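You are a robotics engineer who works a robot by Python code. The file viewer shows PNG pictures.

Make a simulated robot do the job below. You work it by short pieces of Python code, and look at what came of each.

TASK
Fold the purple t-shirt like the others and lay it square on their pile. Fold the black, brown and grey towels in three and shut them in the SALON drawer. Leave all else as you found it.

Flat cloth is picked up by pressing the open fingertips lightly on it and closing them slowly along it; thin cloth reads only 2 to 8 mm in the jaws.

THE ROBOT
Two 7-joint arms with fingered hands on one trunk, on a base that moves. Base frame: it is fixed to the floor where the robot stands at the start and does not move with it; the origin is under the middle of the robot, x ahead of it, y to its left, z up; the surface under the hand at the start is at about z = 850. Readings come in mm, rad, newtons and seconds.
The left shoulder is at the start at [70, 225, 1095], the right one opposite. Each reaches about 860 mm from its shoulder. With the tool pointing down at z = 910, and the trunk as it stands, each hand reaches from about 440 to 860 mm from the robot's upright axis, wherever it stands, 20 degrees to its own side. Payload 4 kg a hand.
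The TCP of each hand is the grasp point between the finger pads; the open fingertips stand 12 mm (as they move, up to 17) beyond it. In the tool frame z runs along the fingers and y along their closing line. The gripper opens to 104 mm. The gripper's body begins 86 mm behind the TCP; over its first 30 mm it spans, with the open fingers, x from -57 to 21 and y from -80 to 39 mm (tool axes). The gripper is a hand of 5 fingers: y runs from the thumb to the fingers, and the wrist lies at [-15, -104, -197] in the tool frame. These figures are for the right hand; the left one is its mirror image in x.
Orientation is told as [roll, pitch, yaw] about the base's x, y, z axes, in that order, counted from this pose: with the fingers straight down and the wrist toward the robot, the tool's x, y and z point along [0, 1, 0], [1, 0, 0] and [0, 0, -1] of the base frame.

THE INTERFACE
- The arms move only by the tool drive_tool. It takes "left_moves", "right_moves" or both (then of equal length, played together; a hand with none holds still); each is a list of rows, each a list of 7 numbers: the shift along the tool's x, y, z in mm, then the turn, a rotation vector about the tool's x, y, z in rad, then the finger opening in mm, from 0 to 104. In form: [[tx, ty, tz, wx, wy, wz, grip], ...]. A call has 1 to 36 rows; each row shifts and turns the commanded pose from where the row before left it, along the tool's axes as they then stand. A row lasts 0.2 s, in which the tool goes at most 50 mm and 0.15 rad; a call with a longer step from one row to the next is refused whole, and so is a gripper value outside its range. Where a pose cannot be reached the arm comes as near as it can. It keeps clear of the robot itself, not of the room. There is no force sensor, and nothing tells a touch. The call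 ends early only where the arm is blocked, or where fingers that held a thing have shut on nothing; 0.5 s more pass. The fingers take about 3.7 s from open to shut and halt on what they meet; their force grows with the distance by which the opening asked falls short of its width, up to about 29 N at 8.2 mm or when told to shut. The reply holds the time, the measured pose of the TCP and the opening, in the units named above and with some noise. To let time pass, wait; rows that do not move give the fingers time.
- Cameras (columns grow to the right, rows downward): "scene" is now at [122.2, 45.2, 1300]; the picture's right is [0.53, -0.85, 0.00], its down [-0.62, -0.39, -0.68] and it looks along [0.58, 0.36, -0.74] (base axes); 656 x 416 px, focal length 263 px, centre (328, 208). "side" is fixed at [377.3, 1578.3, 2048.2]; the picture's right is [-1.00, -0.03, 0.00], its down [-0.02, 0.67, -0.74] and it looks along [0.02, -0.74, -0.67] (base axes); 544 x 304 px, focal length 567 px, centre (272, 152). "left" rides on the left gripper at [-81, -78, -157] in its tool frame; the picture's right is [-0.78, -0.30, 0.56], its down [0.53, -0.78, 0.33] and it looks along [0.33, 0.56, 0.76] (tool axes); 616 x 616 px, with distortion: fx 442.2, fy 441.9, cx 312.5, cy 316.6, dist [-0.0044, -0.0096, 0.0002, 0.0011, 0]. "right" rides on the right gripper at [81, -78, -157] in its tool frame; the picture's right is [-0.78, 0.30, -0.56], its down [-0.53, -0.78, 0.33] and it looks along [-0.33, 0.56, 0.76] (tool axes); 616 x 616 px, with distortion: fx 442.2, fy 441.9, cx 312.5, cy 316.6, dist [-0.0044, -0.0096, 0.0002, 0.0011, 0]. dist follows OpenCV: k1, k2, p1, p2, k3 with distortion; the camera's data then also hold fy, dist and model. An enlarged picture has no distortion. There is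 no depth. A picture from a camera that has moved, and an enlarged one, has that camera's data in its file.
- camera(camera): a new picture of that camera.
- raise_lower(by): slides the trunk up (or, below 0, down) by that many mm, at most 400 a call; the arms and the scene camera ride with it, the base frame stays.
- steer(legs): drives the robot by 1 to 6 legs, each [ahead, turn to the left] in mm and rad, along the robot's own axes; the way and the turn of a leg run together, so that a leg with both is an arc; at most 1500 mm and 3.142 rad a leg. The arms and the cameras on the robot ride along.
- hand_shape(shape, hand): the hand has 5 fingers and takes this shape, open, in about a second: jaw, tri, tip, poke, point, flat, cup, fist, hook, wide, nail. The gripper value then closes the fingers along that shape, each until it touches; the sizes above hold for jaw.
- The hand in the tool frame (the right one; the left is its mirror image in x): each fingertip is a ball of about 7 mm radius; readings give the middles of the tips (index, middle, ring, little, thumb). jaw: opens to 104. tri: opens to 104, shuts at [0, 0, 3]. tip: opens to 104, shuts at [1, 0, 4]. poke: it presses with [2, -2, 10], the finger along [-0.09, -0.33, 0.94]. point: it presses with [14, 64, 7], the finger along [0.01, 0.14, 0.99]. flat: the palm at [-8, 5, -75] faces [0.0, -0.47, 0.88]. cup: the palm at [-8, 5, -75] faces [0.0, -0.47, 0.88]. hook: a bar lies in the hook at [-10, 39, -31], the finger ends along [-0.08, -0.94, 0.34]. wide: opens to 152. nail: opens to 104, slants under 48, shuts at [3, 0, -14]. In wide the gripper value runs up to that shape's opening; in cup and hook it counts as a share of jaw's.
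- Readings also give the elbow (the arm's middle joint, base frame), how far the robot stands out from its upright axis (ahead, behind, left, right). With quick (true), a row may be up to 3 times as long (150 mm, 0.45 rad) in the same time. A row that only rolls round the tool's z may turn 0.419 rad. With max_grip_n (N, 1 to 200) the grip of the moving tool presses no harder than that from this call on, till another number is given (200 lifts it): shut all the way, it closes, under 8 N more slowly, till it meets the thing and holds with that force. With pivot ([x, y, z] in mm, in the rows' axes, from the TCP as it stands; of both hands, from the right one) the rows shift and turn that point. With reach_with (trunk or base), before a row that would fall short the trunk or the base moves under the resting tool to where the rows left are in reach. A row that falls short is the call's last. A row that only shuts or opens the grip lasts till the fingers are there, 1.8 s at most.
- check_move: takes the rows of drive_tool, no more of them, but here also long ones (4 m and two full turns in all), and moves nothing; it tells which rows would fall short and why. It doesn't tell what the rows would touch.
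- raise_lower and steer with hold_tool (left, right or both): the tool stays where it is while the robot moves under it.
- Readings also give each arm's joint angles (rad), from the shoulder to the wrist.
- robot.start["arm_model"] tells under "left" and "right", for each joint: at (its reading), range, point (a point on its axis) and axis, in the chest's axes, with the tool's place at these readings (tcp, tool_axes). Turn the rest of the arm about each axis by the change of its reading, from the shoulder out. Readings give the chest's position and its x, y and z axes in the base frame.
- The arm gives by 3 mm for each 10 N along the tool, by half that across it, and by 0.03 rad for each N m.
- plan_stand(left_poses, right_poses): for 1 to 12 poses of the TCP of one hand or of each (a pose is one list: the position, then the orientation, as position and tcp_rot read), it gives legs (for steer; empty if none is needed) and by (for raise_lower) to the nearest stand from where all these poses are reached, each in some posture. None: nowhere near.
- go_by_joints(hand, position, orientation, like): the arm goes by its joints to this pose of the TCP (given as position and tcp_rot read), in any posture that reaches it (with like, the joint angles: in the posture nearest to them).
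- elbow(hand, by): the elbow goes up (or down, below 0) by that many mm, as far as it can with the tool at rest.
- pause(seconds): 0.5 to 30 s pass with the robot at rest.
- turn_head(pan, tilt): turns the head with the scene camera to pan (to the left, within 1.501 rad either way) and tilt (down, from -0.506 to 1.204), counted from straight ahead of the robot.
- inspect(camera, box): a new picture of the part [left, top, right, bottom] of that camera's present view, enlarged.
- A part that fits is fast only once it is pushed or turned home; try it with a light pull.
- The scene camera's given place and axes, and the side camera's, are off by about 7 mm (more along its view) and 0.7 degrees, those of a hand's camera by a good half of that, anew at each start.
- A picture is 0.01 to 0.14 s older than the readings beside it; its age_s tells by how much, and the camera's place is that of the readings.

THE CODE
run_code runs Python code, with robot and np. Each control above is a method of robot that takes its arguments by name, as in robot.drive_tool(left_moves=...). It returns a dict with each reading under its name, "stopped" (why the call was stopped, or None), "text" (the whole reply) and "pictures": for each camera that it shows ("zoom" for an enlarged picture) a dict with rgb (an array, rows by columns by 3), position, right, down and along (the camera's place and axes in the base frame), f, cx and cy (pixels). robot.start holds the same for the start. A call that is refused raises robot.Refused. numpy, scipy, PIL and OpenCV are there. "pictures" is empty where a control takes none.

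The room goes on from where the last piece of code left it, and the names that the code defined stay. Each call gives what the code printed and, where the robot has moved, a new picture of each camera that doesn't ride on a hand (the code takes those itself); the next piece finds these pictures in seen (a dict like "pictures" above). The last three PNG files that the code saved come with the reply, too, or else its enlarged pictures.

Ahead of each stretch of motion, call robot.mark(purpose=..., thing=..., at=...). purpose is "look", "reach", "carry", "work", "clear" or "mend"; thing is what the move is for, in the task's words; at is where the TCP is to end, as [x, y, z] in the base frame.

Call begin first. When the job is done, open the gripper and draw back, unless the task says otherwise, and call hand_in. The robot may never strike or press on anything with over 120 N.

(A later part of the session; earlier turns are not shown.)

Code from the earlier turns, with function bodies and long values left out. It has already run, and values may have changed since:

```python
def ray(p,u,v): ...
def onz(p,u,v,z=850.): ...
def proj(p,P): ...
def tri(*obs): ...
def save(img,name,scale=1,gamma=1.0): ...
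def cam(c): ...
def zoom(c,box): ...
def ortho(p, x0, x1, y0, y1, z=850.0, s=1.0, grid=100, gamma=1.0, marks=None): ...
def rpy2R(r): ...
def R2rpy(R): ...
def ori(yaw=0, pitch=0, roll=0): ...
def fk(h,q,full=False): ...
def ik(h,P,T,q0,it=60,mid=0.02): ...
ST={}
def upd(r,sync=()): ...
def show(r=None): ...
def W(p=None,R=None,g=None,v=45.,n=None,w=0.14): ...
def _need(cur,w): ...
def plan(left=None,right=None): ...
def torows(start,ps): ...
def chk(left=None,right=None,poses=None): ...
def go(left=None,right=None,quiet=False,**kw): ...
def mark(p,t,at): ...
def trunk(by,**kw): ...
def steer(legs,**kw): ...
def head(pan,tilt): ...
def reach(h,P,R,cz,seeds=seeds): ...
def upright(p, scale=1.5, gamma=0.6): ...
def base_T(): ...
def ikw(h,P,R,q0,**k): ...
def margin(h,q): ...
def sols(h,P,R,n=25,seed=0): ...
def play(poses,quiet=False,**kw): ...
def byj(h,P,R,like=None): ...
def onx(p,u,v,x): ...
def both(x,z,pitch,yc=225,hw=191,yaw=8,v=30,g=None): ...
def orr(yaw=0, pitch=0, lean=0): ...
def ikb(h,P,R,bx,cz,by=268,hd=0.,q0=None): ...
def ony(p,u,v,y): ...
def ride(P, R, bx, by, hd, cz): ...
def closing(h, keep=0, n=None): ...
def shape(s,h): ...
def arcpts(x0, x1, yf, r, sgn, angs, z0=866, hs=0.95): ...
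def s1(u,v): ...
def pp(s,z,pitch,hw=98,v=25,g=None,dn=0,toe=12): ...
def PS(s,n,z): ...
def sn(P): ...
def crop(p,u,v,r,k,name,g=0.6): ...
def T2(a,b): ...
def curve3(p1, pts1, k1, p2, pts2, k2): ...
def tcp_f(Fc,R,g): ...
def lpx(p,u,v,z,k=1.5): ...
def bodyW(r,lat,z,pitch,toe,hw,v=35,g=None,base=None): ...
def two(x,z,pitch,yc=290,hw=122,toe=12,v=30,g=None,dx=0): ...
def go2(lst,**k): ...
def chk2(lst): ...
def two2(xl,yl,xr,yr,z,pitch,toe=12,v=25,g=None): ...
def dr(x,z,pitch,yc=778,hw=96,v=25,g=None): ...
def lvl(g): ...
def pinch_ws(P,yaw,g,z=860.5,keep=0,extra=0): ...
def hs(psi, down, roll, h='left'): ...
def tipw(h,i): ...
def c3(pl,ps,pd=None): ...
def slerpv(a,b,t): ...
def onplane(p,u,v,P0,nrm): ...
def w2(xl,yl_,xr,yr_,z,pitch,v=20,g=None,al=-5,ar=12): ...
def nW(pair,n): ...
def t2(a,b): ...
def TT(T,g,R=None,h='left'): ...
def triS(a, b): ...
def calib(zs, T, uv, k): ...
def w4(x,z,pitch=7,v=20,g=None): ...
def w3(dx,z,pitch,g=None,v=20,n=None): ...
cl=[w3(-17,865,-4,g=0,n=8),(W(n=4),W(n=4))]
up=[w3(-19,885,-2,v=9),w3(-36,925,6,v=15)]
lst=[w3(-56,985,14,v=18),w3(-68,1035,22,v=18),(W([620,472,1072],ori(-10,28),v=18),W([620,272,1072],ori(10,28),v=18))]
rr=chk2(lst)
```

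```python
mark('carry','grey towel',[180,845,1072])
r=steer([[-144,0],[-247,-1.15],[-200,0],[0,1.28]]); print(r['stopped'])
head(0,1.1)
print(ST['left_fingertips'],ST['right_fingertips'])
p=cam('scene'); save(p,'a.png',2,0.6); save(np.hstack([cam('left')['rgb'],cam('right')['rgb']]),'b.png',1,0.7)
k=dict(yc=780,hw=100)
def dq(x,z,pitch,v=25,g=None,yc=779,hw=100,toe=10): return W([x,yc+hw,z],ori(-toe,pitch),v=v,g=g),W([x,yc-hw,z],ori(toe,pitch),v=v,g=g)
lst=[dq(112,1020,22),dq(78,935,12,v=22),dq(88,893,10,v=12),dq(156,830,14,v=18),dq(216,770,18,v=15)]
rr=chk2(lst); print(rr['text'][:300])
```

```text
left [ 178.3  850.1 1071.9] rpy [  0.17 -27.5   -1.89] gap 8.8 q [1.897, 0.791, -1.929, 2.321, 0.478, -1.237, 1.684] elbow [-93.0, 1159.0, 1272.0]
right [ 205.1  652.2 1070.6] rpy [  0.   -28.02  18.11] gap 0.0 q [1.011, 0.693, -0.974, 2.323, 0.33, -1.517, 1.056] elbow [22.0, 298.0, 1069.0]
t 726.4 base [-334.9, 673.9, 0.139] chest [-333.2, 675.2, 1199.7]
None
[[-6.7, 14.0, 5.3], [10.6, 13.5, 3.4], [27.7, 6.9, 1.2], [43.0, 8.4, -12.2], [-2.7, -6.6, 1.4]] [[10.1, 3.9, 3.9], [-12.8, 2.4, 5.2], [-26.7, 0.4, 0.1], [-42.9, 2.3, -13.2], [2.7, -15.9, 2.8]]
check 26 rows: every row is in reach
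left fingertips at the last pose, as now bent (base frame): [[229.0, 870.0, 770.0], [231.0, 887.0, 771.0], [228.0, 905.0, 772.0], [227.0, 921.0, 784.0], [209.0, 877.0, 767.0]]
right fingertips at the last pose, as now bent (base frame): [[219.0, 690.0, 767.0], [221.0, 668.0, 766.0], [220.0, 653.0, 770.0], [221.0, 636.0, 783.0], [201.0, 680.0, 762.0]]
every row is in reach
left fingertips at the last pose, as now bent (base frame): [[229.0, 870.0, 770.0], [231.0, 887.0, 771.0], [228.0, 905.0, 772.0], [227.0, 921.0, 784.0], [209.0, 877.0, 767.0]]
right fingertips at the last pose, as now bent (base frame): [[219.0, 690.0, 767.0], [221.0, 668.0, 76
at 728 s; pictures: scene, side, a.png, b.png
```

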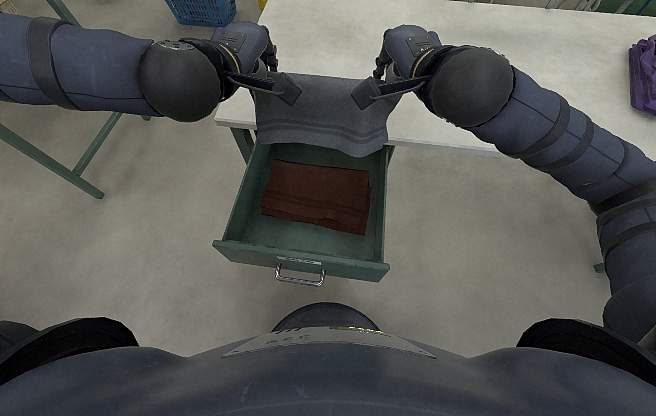

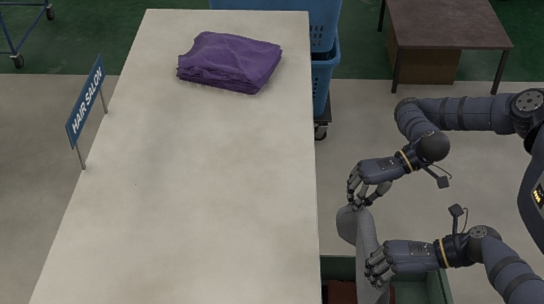

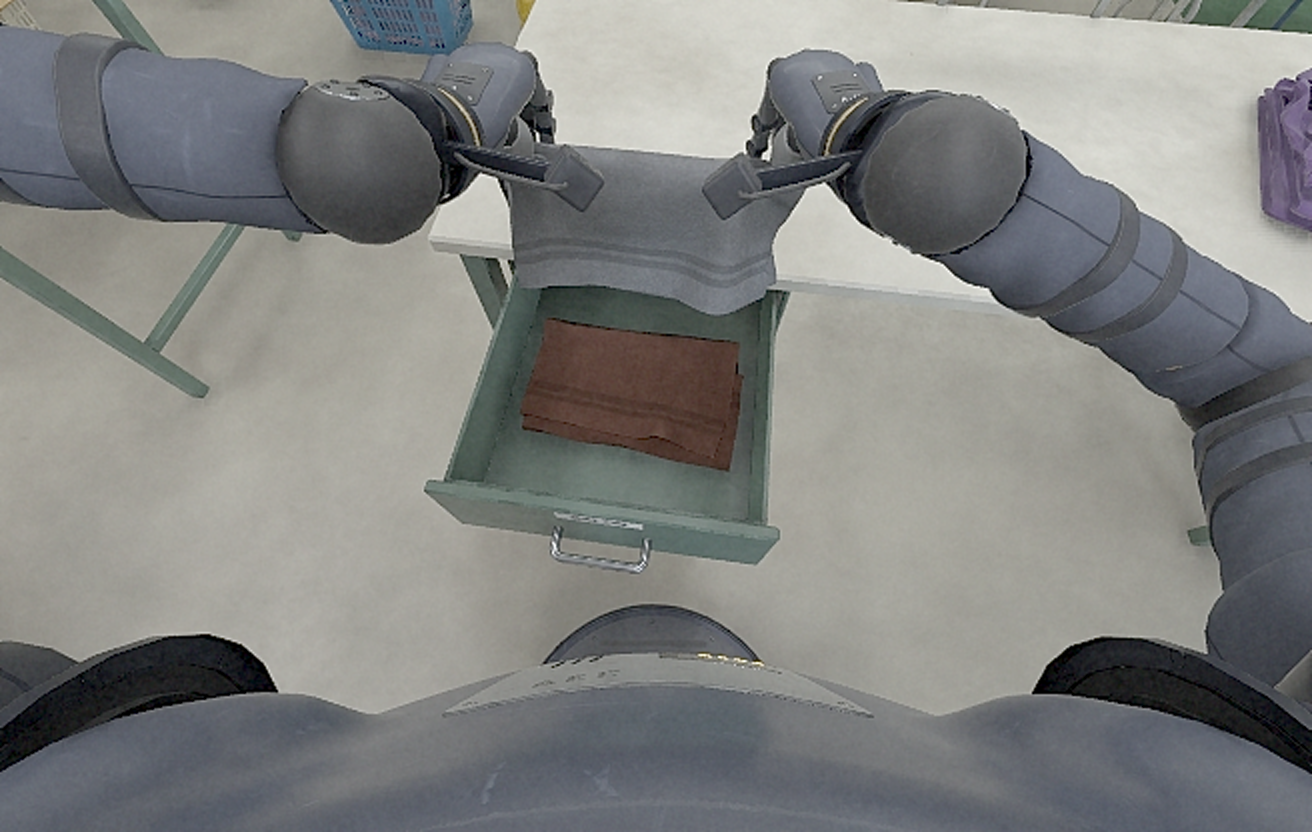

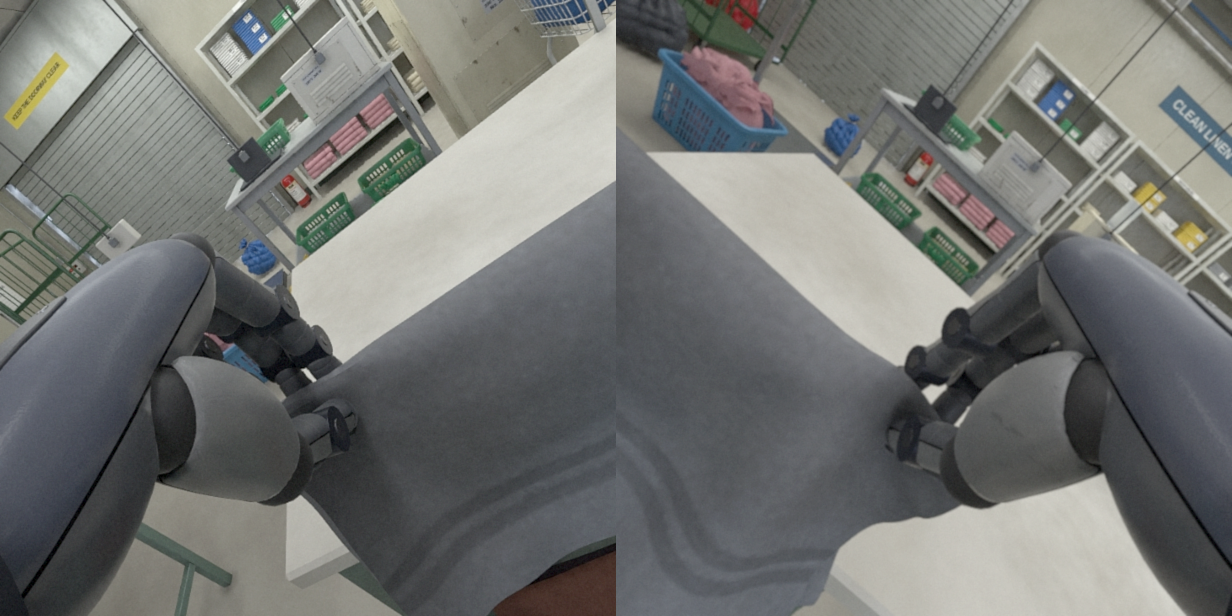

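```python
def dq(x,z,pitch,v=25,g=None,yc=781,hw=100,toe=10,dz=0): return W([x,yc+hw,z],ori(-toe,pitch),v=v,g=g),W([x+6,yc-hw,z+dz],ori(toe,pitch),v=v,g=g)
lst=[dq(118,1020,22,dz=6),dq(90,940,12,v=22,dz=8),dq(100,895,10,v=12,dz=8),dq(162,832,14,v=18,dz=6),dq(219,768,18,v=15)]
rr=chk2(lst); print(rr['text'][:100])
if 'every row' in rr['text']:
    mark('carry','grey towel',[219,881,768])
    go2(lst)
    print(ST['left_fingertips'],ST['right_fingertips'])
    p=cam('scene'); save(ortho(p,-60,380,570,1000,745,2,50,0.6),'a.png',1,1); save(np.hstack([cam('left')['rgb'],cam('right')['rgb']]),'b.png',1,0.6); save(zoom('scene',[240,140,400,260]),'c.png',1.5,0.6)
```

```text
check 24 rows: every row is in reach
left fingertips at the last pose, as now bent (base frame): [[232.0, 873.0, 768.0], [234.0, 890.0, 769.0], [231.0, 908.0, 770.0], [230.0, 923.0, 782.0], [212.0, 879.0, 765.0]]
right fingertips at the last pose, as now bent (base frame): [[228.0, 692.0, 765.0], [230.0, 670.0, 765.0], [229.0, 654.0, 769.0], [230.0, 638.0, 782.0], [210.0, 681.0, 761.0]]
every row is in reach
left fingertips at the last pose, as now bent (base frame): [[232.0, 873.0, 76
left [218.6 880.4 768.2] rpy [  0.17 -17.88 -10.08] gap 8.4 q [1.262, 0.674, -2.056, 1.7, -0.124, -0.731, 1.841] elbow [-70.0, 1133.0, 1109.0]
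right [224.6 680.8 768.3] rpy [ -0.29 -18.11  10.08] gap 0.0 q [0.691, 0.51, -1.346, 1.73, -0.164, -1.155, 1.408] elbow [-22.0, 345.9, 973.0]
t 732.9 base [-334.9, 673.9, 0.139] chest [-333.5, 675.4, 1199.7]
[[-6.2, 12.6, 4.1], [10.6, 13.5, 3.4], [27.9, 5.9, -0.5], [42.4, 7.2, -12.1], [-2.7, -6.9, 2.6]] [[10.1, 3.9, 3.9], [-12.8, 2.4, 5.2], [-26.7, 0.4, 0.1], [-42.9, 2.3, -13.2], [2.1, -15.1, 2.9]]
at 733 s; pictures: scene, side, a.png, b.png, c.png
```

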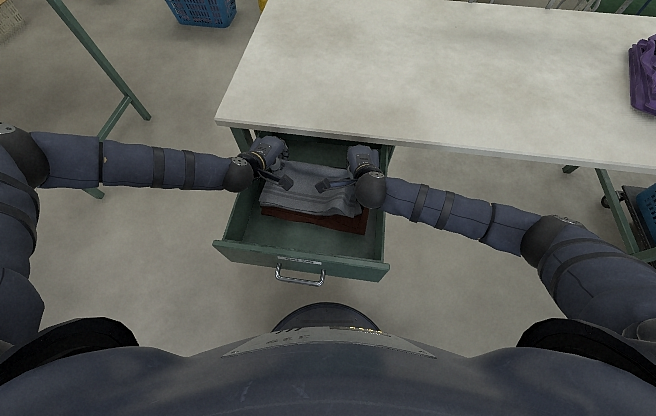

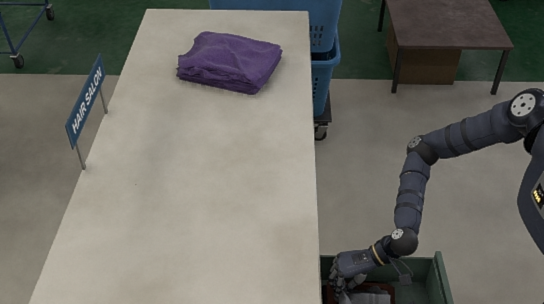

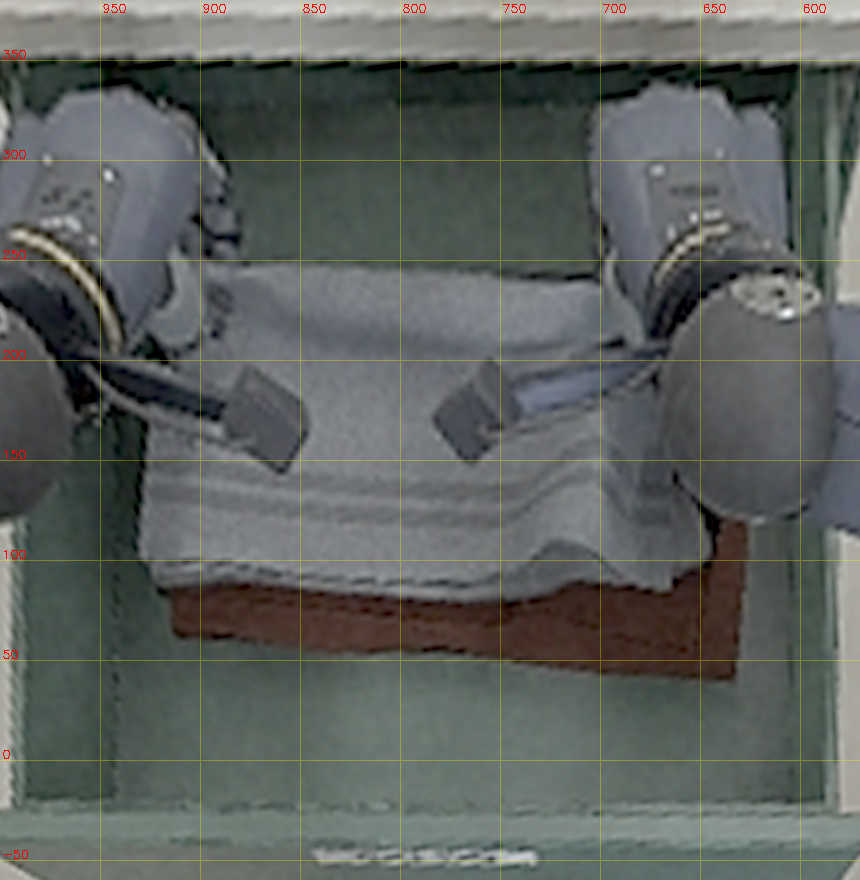

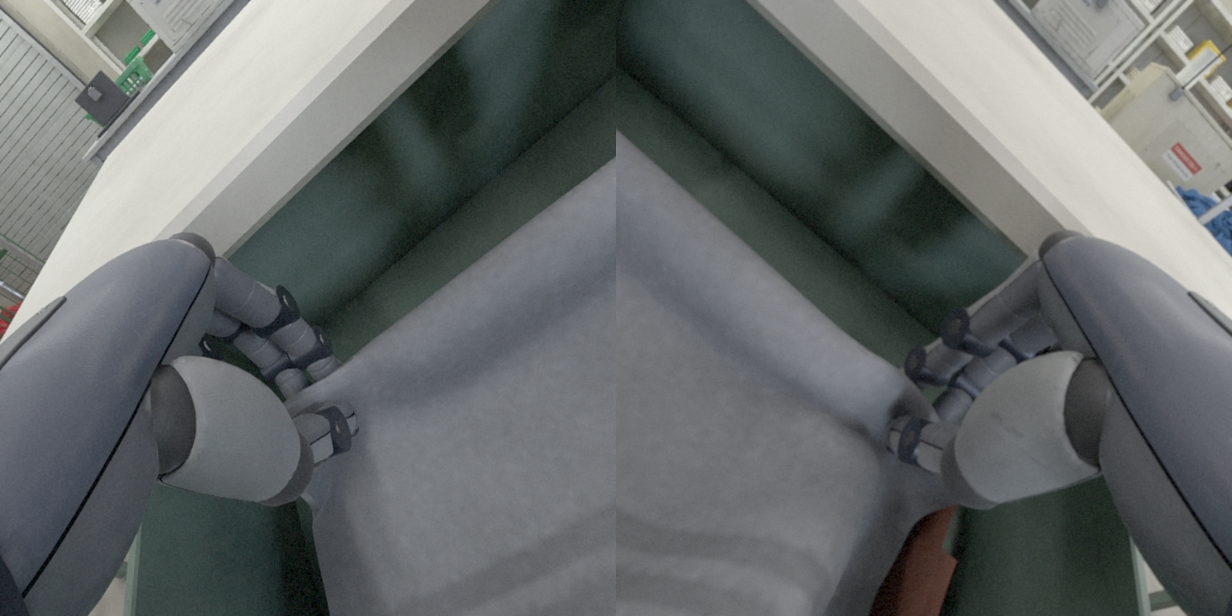

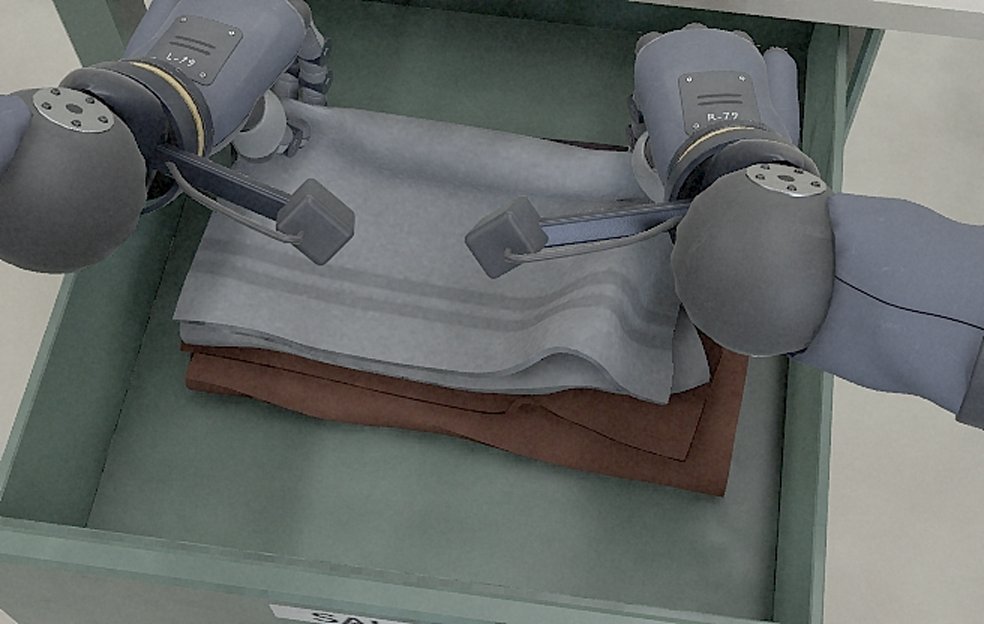

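```python
lst=[nW(dq(226,770,18,g=34),6),dq(220,805,18,v=15),dq(170,865,16,v=25)]
rr=chk2(lst); print(rr['text'][:100])
if 'every row' in rr['text']:
    mark('clear','grey towel',[170,881,865])
    go2(lst)
    p=cam('scene'); zs=zoom('side',[315,250,415,304]); save(zs,'a.png',1.6,0.6); zc=zoom('scene',[240,140,400,260]); save(zc,'b.png',1.5,0.6); pr=cam('right'); pl=cam('left'); save(np.hstack([pl['rgb'],pr['rgb']]),'c.png',1.2,0.6)
```

```text
check 13 rows: every row is in reach
left fingertips at the last pose, as now bent (base frame): [[182.0, 873.0, 865.0], [185.0, 890.0, 865.0], [180.0, 908.0, 867.0], [181.0, 923.0, 879.0], [163.0, 879.0, 862.0]]
right fingertips at the last pose, as now bent (base frame): [[179.0, 692.0, 862.0], [181.0, 670.0, 862.0], [180.0, 654.0, 866.0], [181.0, 638.0, 879.0], [161.0, 680.0, 859.0]]
every row is in reach
left fingertips at the last pose, as now bent (base frame): [[182.0, 873.0, 86
left [170.2 881.5 866.4] rpy [  0.11 -16.39  -9.91] gap 34.6 q [1.513, 0.831, -2.112, 2.08, 0.11, -0.88, 1.7] elbow [-95.0, 1170.0, 1176.0]
right [175.  680.8 866. ] rpy [ -0.11 -16.21  10.03] gap 33.1 q [0.757, 0.56, -1.286, 2.086, -0.009, -1.477, 1.309] elbow [-10.0, 332.0, 993.0]
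t 736.7 base [-334.9, 673.9, 0.139] chest [-333.2, 675.4, 1199.3]
at 737 s; pictures: scene, side, a.png, b.png, c.png
```

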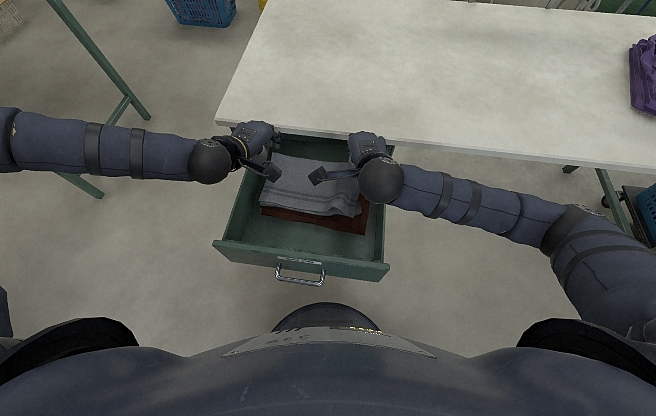

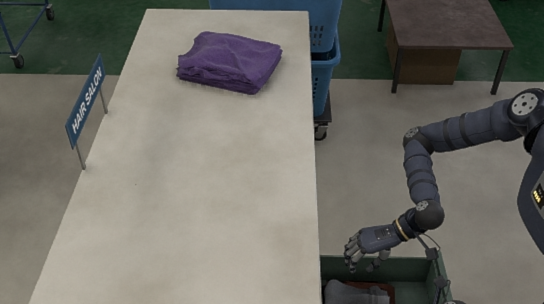

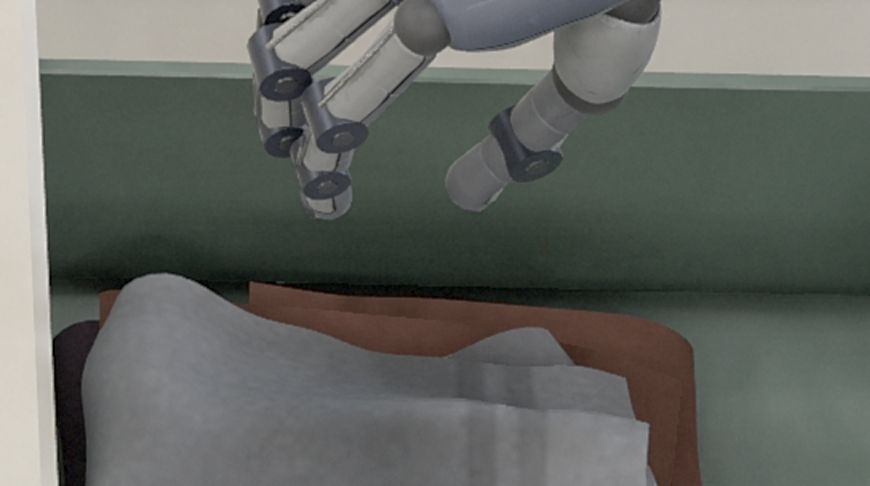

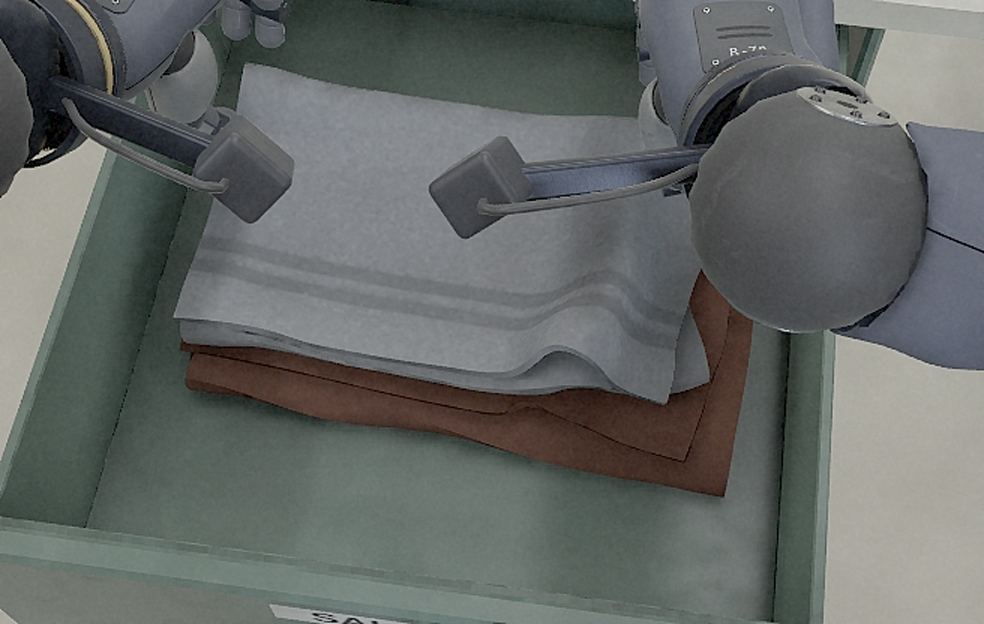

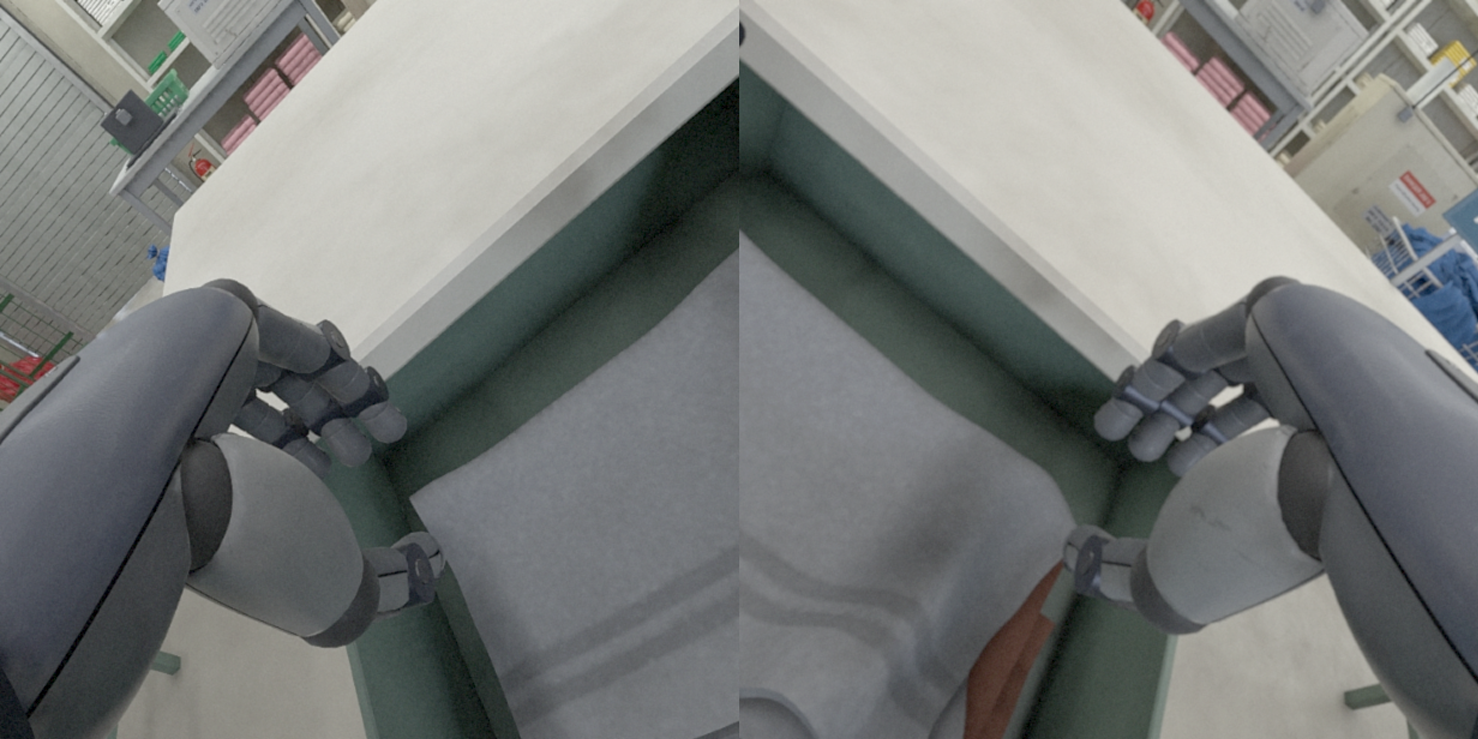

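```python
L=[W([160,882,790],ori(-10,6),v=25),W([158,882,733],ori(-10,3),v=12)]
Rr=[W([135,690,805],ori(10,6),v=25),W([128,694,770],ori(10,3),v=12)]
R2=[W([124,692,743],ori(10,3),v=9),W([120,665,741],ori(10,3),v=6)]
rr=chk(L,Rr); print(rr['text'][:100])
if 'every row' in rr['text']:
    mark('mend','grey towel',[120,665,741])
    go(L,Rr)
    pr=cam('right'); save(pr,'a.png',1.5,0.6); save(zoom('side',[315,250,415,304]),'b.png',1.6,0.6)
    print(chk(None,R2)['text'][:100])
```

```text
check 9 rows: every row is in reach
left fingertips at the last pose, as now bent (base frame): [[181.0, 872.0, 731.0], [184.0, 889.0, 732.0], [187.0, 905.0, 735.0], [191.0, 919.0, 747.0], [133.0, 886.0, 729.0]]
right fingertips at the last pose, as now bent (base frame): [[150.0, 704.0, 768.0], [153.0, 687.0, 768.0], [157.0, 671.0, 772.0], [161.0, 656.0, 784.0], [104.0, 689.0, 767.0]]
every row is in reach
left fingertips at the last pose, as now bent (base frame): [[181.0, 872.0, 73
left [157.6 882.7 736.8] rpy [  0.    -3.38 -10.03] gap 31.3 q [1.337, 0.658, -2.175, 1.77, 0.202, -0.73, 1.689] elbow [-62.0, 1131.0, 1126.0]
right [127.5 693.6 771.6] rpy [ 0.   -2.92  9.91] gap 33.1 q [0.653, 0.485, -1.33, 1.932, 0.073, -1.428, 1.323] elbow [-30.0, 352.0, 963.0]
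t 739.8 base [-334.9, 673.9, 0.139] chest [-333.8, 675.3, 1199.4]
check 9 rows: every row is in reach
right fingertips at the last pose, as now bent (base frame): [[143.0, 675.0, 739.0], [146.0, 658.0, 739.0], [149.0, 642.0, 743.0], [153.0, 627.0, 755.0], [97.0, 660.0, 738.0]]
every row is in reach
right fingertips at the last pose, as now bent (base frame): [[143.0, 675.0, 7
at 740 s; pictures: scene, side, a.png, b.png
```

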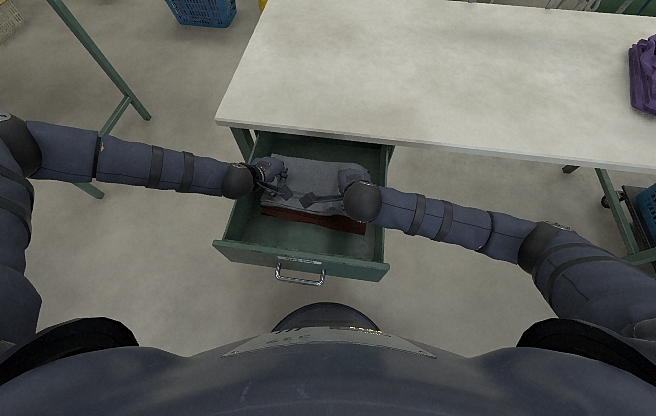

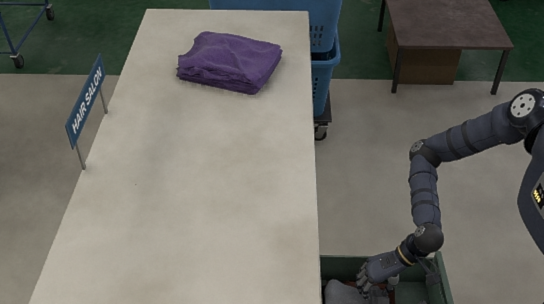

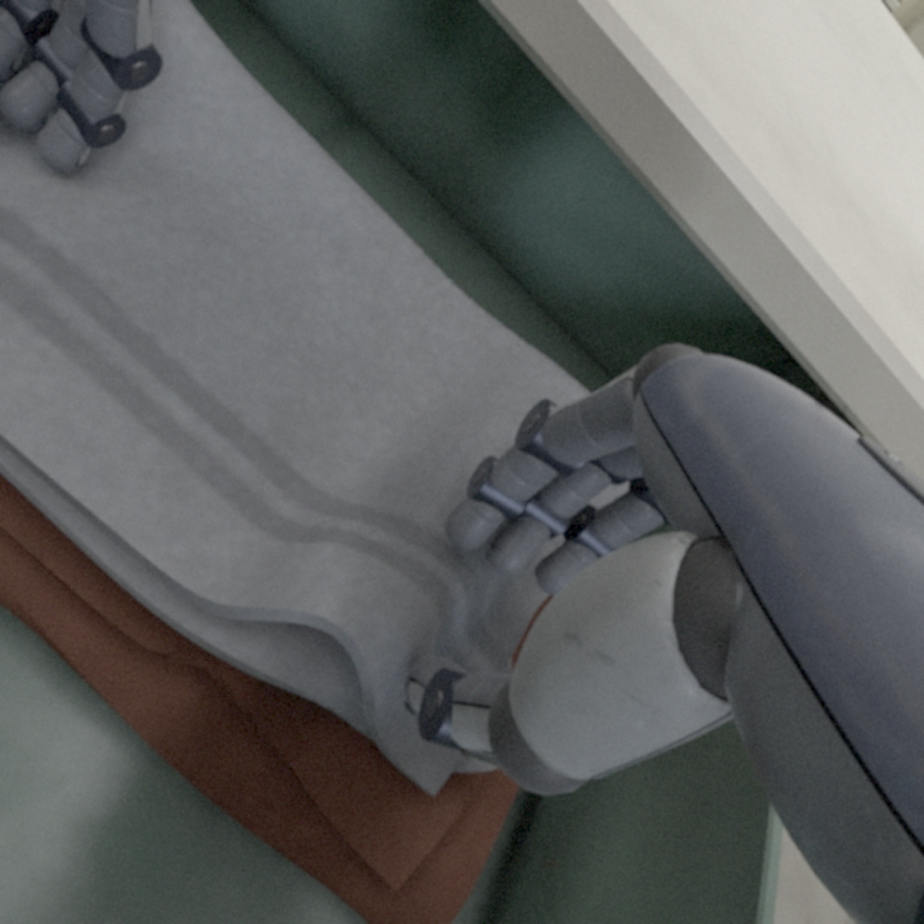

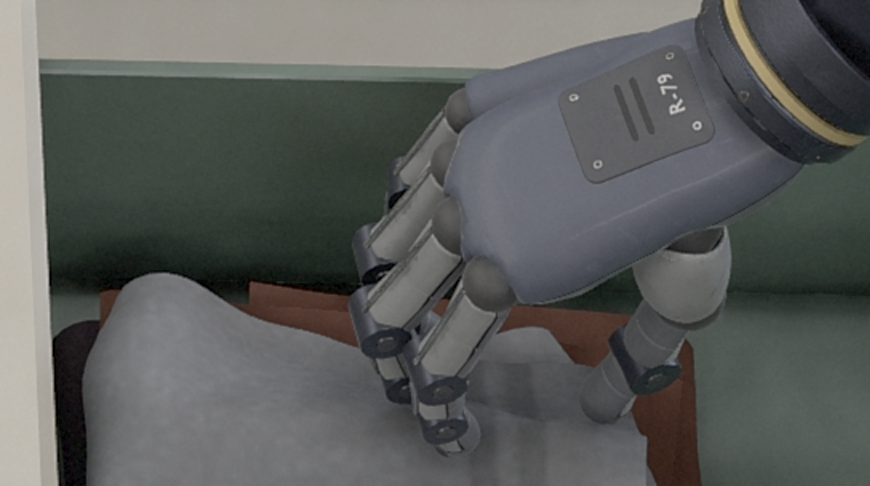

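```python
R2=[W([126,689,746],ori(10,3),v=9),W([122,663,743],ori(10,3),v=6)]
go(None,R2)
pr=cam('right'); save(pr,'a.png',1.5,0.6); save(zoom('side',[315,250,415,304]),'b.png',1.6,0.6)
```

```text
left [158.1 882.7 736.8] rpy [  0.    -3.38 -10.03] gap 33.8 q [1.339, 0.658, -2.175, 1.768, 0.204, -0.726, 1.688] elbow [-62.0, 1131.0, 1126.0]
right [121.7 662.8 745. ] rpy [ 0.   -3.09 10.03] gap 34.4 q [0.606, 0.574, -1.353, 1.937, 0.031, -1.335, 1.354] elbow [-45.0, 324.0, 965.0]
t 741.9 base [-334.9, 673.9, 0.139] chest [-334.0, 675.4, 1199.0]
at 742 s; pictures: scene, side, a.png, b.png
```

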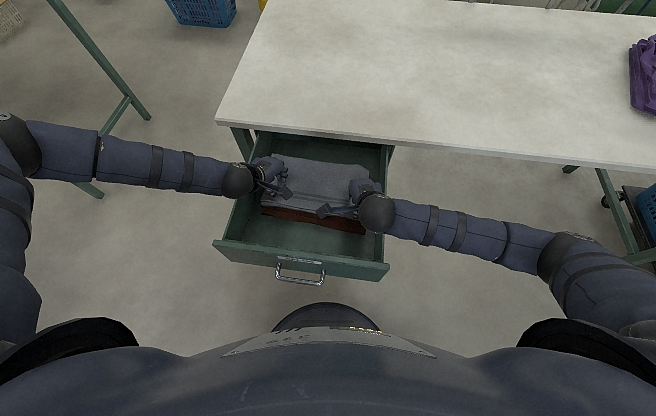

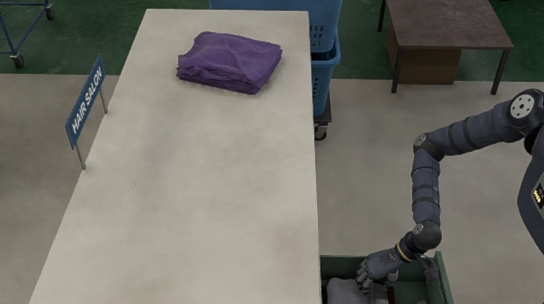

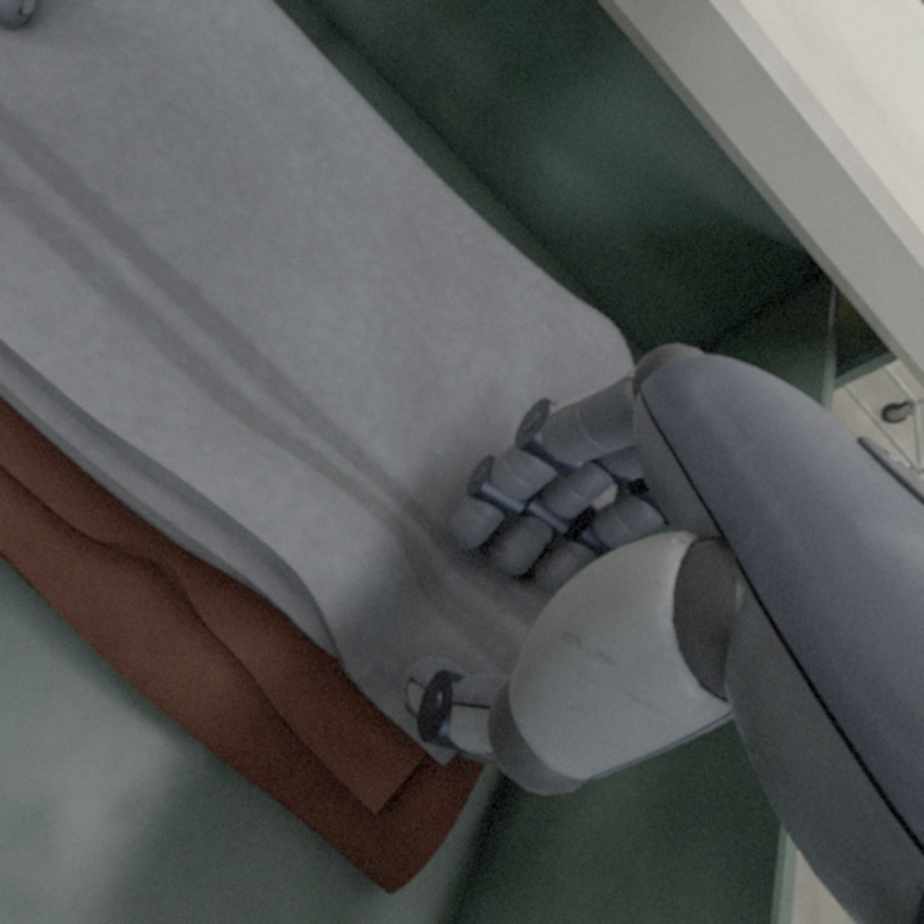

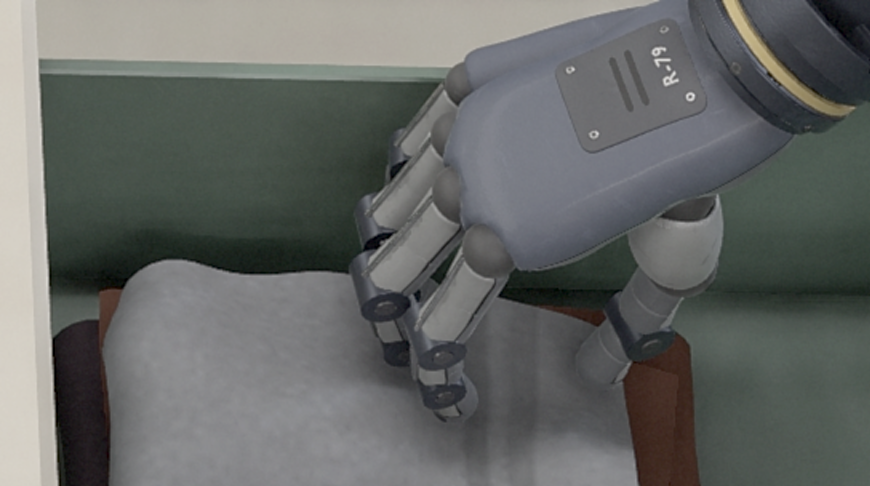

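```python
mark('clear','grey towel',[120,900,930])
lst=[(W([158,882,780],ori(-10,5),v=15),W([122,668,790],ori(10,5),v=15)),(W([140,890,860],ori(-6,16),v=35),W([125,645,870],ori(10,14),v=35)),(W([120,900,930],ori(0,28),v=35),W([130,540,975],ori(8,22),v=45))]
rr=chk2(lst); print(rr['text'][:100])
if 'every row' in rr['text']:
    go2(lst)
    p=cam('scene'); zc=zoom('scene',[200,120,420,300]); save(zc,'a.png',2,0.6); zs=zoom('side',[315,240,455,304]); save(zs,'b.png',2,0.6); pl=cam('left'); save(pl,'c.png',1.5,0.6)
RH=ori(5,40)
for back in (0,100,150,200):
    bx=-335-back*np.cos(.139); by=674-back*np.sin(.139)
    for cz in (1200,1130):
        print(back,cz,[ (lambda a: None if a is None else a[0].round(1).tolist())(ikb('left',P,RH,bx,cz,by,.139,ST['left_joint angles'])) for P in ([-125,765,775],[-90,765,736],[245,765,736])])
```

```text
check 11 rows: right hand would fall short: row 10, 11 (row 10: joint 4 at its end (1 is at the shoulder); short by 7.0 mm and 0.0 rad; the last pose is in reach with the trunk moved by 50.0 mm; with reach_with the robot looks for a place from which the rows are in reach)
left fingertips at the last pose, as now bent (base frame): [[143.0, 894.0, 938.0], [143.0, 911.0, 938.0], [141.0, 927.0, 942.0], [138.0, 942.0, 954.0], [99.0, 900.0, 916.0]]
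right fingertips at the last pose, as now bent (base frame): [[152.0, 549.0, 981.0], [155.0, 531.0, 982.0], [156.0, 516.0, 986.0], [156.0, 500.0, 997.0], [108.0, 536.0, 964.0]]
right hand would fall short: row 10, 11 (row 10: joint 4 at its end (1 is at the shoulder); short by
0 1200 [[0.1, 0.6, -1.9, 2.0, -1.4, -1.7, 1.7], [0.1, 0.5, -1.7, 1.9, -1.3, -1.6, 1.8], [0.8, 0.3, -1.8, 1.3, -0.6, -1.2, 2.0]]
0 1130 [[0.1, 0.6, -1.9, 2.3, -1.4, -1.8, 1.5], [0.0, 0.6, -1.7, 2.1, -1.4, -1.6, 1.6], [1.0, 0.3, -1.8, 1.6, -0.5, -1.3, 1.9]]
100 1200 [[0.2, 0.6, -1.7, 2.0, -1.2, -1.5, 1.7], [0.6, 0.5, -2.0, 1.9, -0.9, -1.7, 1.9], [0.9, 0.1, -1.8, 0.9, -0.6, -0.9, 2.1]]
100 1130 [[-1.0, -0.3, -0.4, 2.3, -0.4, 0.0, -0.1], [0.7, 0.5, -2.0, 2.1, -0.9, -1.8, 1.8], [1.0, 0.2, -1.8, 1.2, -0.4, -1.0, 2.0]]
150 1200 [[0.6, 0.5, -2.0, 2.0, -0.9, -1.7, 1.9], [0.6, 0.5, -2.0, 1.8, -0.8, -1.6, 2.0], [0.9, -0.0, -1.7, 0.5, -0.7, -0.7, 2.2]]
150 1130 [[0.7, 0.5, -2.0, 2.2, -0.8, -1.8, 1.7], [0.7, 0.5, -2.0, 2.1, -0.8, -1.7, 1.8], [1.1, 0.1, -1.7, 1.0, -0.4, -0.9, 2.0]]
200 1200 [[0.7, 0.5, -2.0, 1.9, -0.8, -1.6, 1.9], [0.7, 0.5, -1.9, 1.7, -0.8, -1.5, 2.0], None]
200 1130 [[0.8, 0.6, -1.9, 2.2, -0.7, -1.7, 1.8], [0.9, 0.5, -2.0, 2.0, -0.7, -1.6, 1.9], [1.1, -0.0, -1.7, 0.5, -0.5, -0.6, 2.1]]
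at 742 s; pictures: scene, side
```

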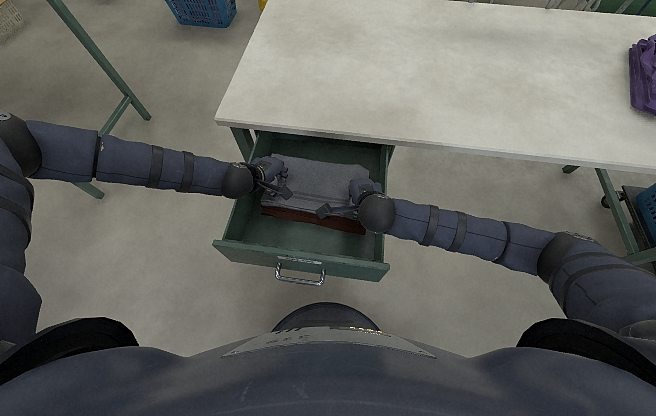

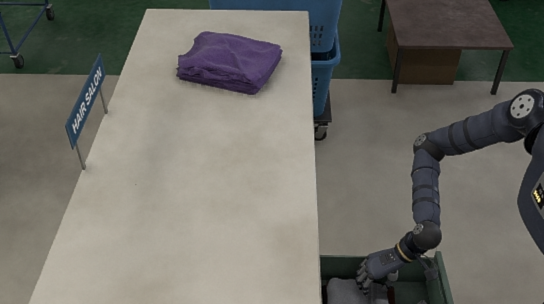

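```python
lst=[(W([158,882,780],ori(-10,5),v=15),W([122,668,790],ori(10,5),v=15)),(W([140,890,860],ori(-6,16),v=35),W([135,645,870],ori(10,14),v=35)),(W([120,900,930],ori(0,28),v=35),W([185,530,965],ori(8,22),v=45))]
rr=chk2(lst); print(rr['text'][:100])
if 'every row' in rr['text']:
    go2(lst)
    p=cam('scene'); zc=zoom('scene',[200,120,420,300]); save(zc,'a.png',2,0.6); zs=zoom('side',[315,240,475,304]); save(zs,'b.png',2,0.6); pl=cam('left'); save(pl,'c.png',1.5,0.6)
```

```text
check 11 rows: every row is in reach
left fingertips at the last pose, as now bent (base frame): [[143.0, 894.0, 938.0], [143.0, 911.0, 938.0], [141.0, 927.0, 942.0], [138.0, 942.0, 954.0], [99.0, 900.0, 916.0]]
right fingertips at the last pose, as now bent (base frame): [[207.0, 539.0, 971.0], [210.0, 521.0, 972.0], [211.0, 506.0, 975.0], [210.0, 490.0, 987.0], [162.0, 526.0, 954.0]]
every row is in reach
left fingertips at the last pose, as now bent (base frame): [[143.0, 894.0, 93
left [120.1 899.3 929.8] rpy [  0.   -27.79  -0.11] gap 34.0 q [1.47, 0.97, -2.082, 2.393, -0.129, -1.267, 1.819] elbow [-134.0, 1195.0, 1170.0]
right [184.4 529.8 965.7] rpy [ -0.11 -21.89   7.91] gap 34.2 q [0.798, 1.107, -1.093, 2.407, 0.208, -1.304, 1.302] elbow [-71.0, 195.0, 1092.0]
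t 745.2 base [-334.9, 673.9, 0.139] chest [-333.1, 675.4, 1199.6]
at 745 s; pictures: scene, side, a.png, b.png, c.png
```

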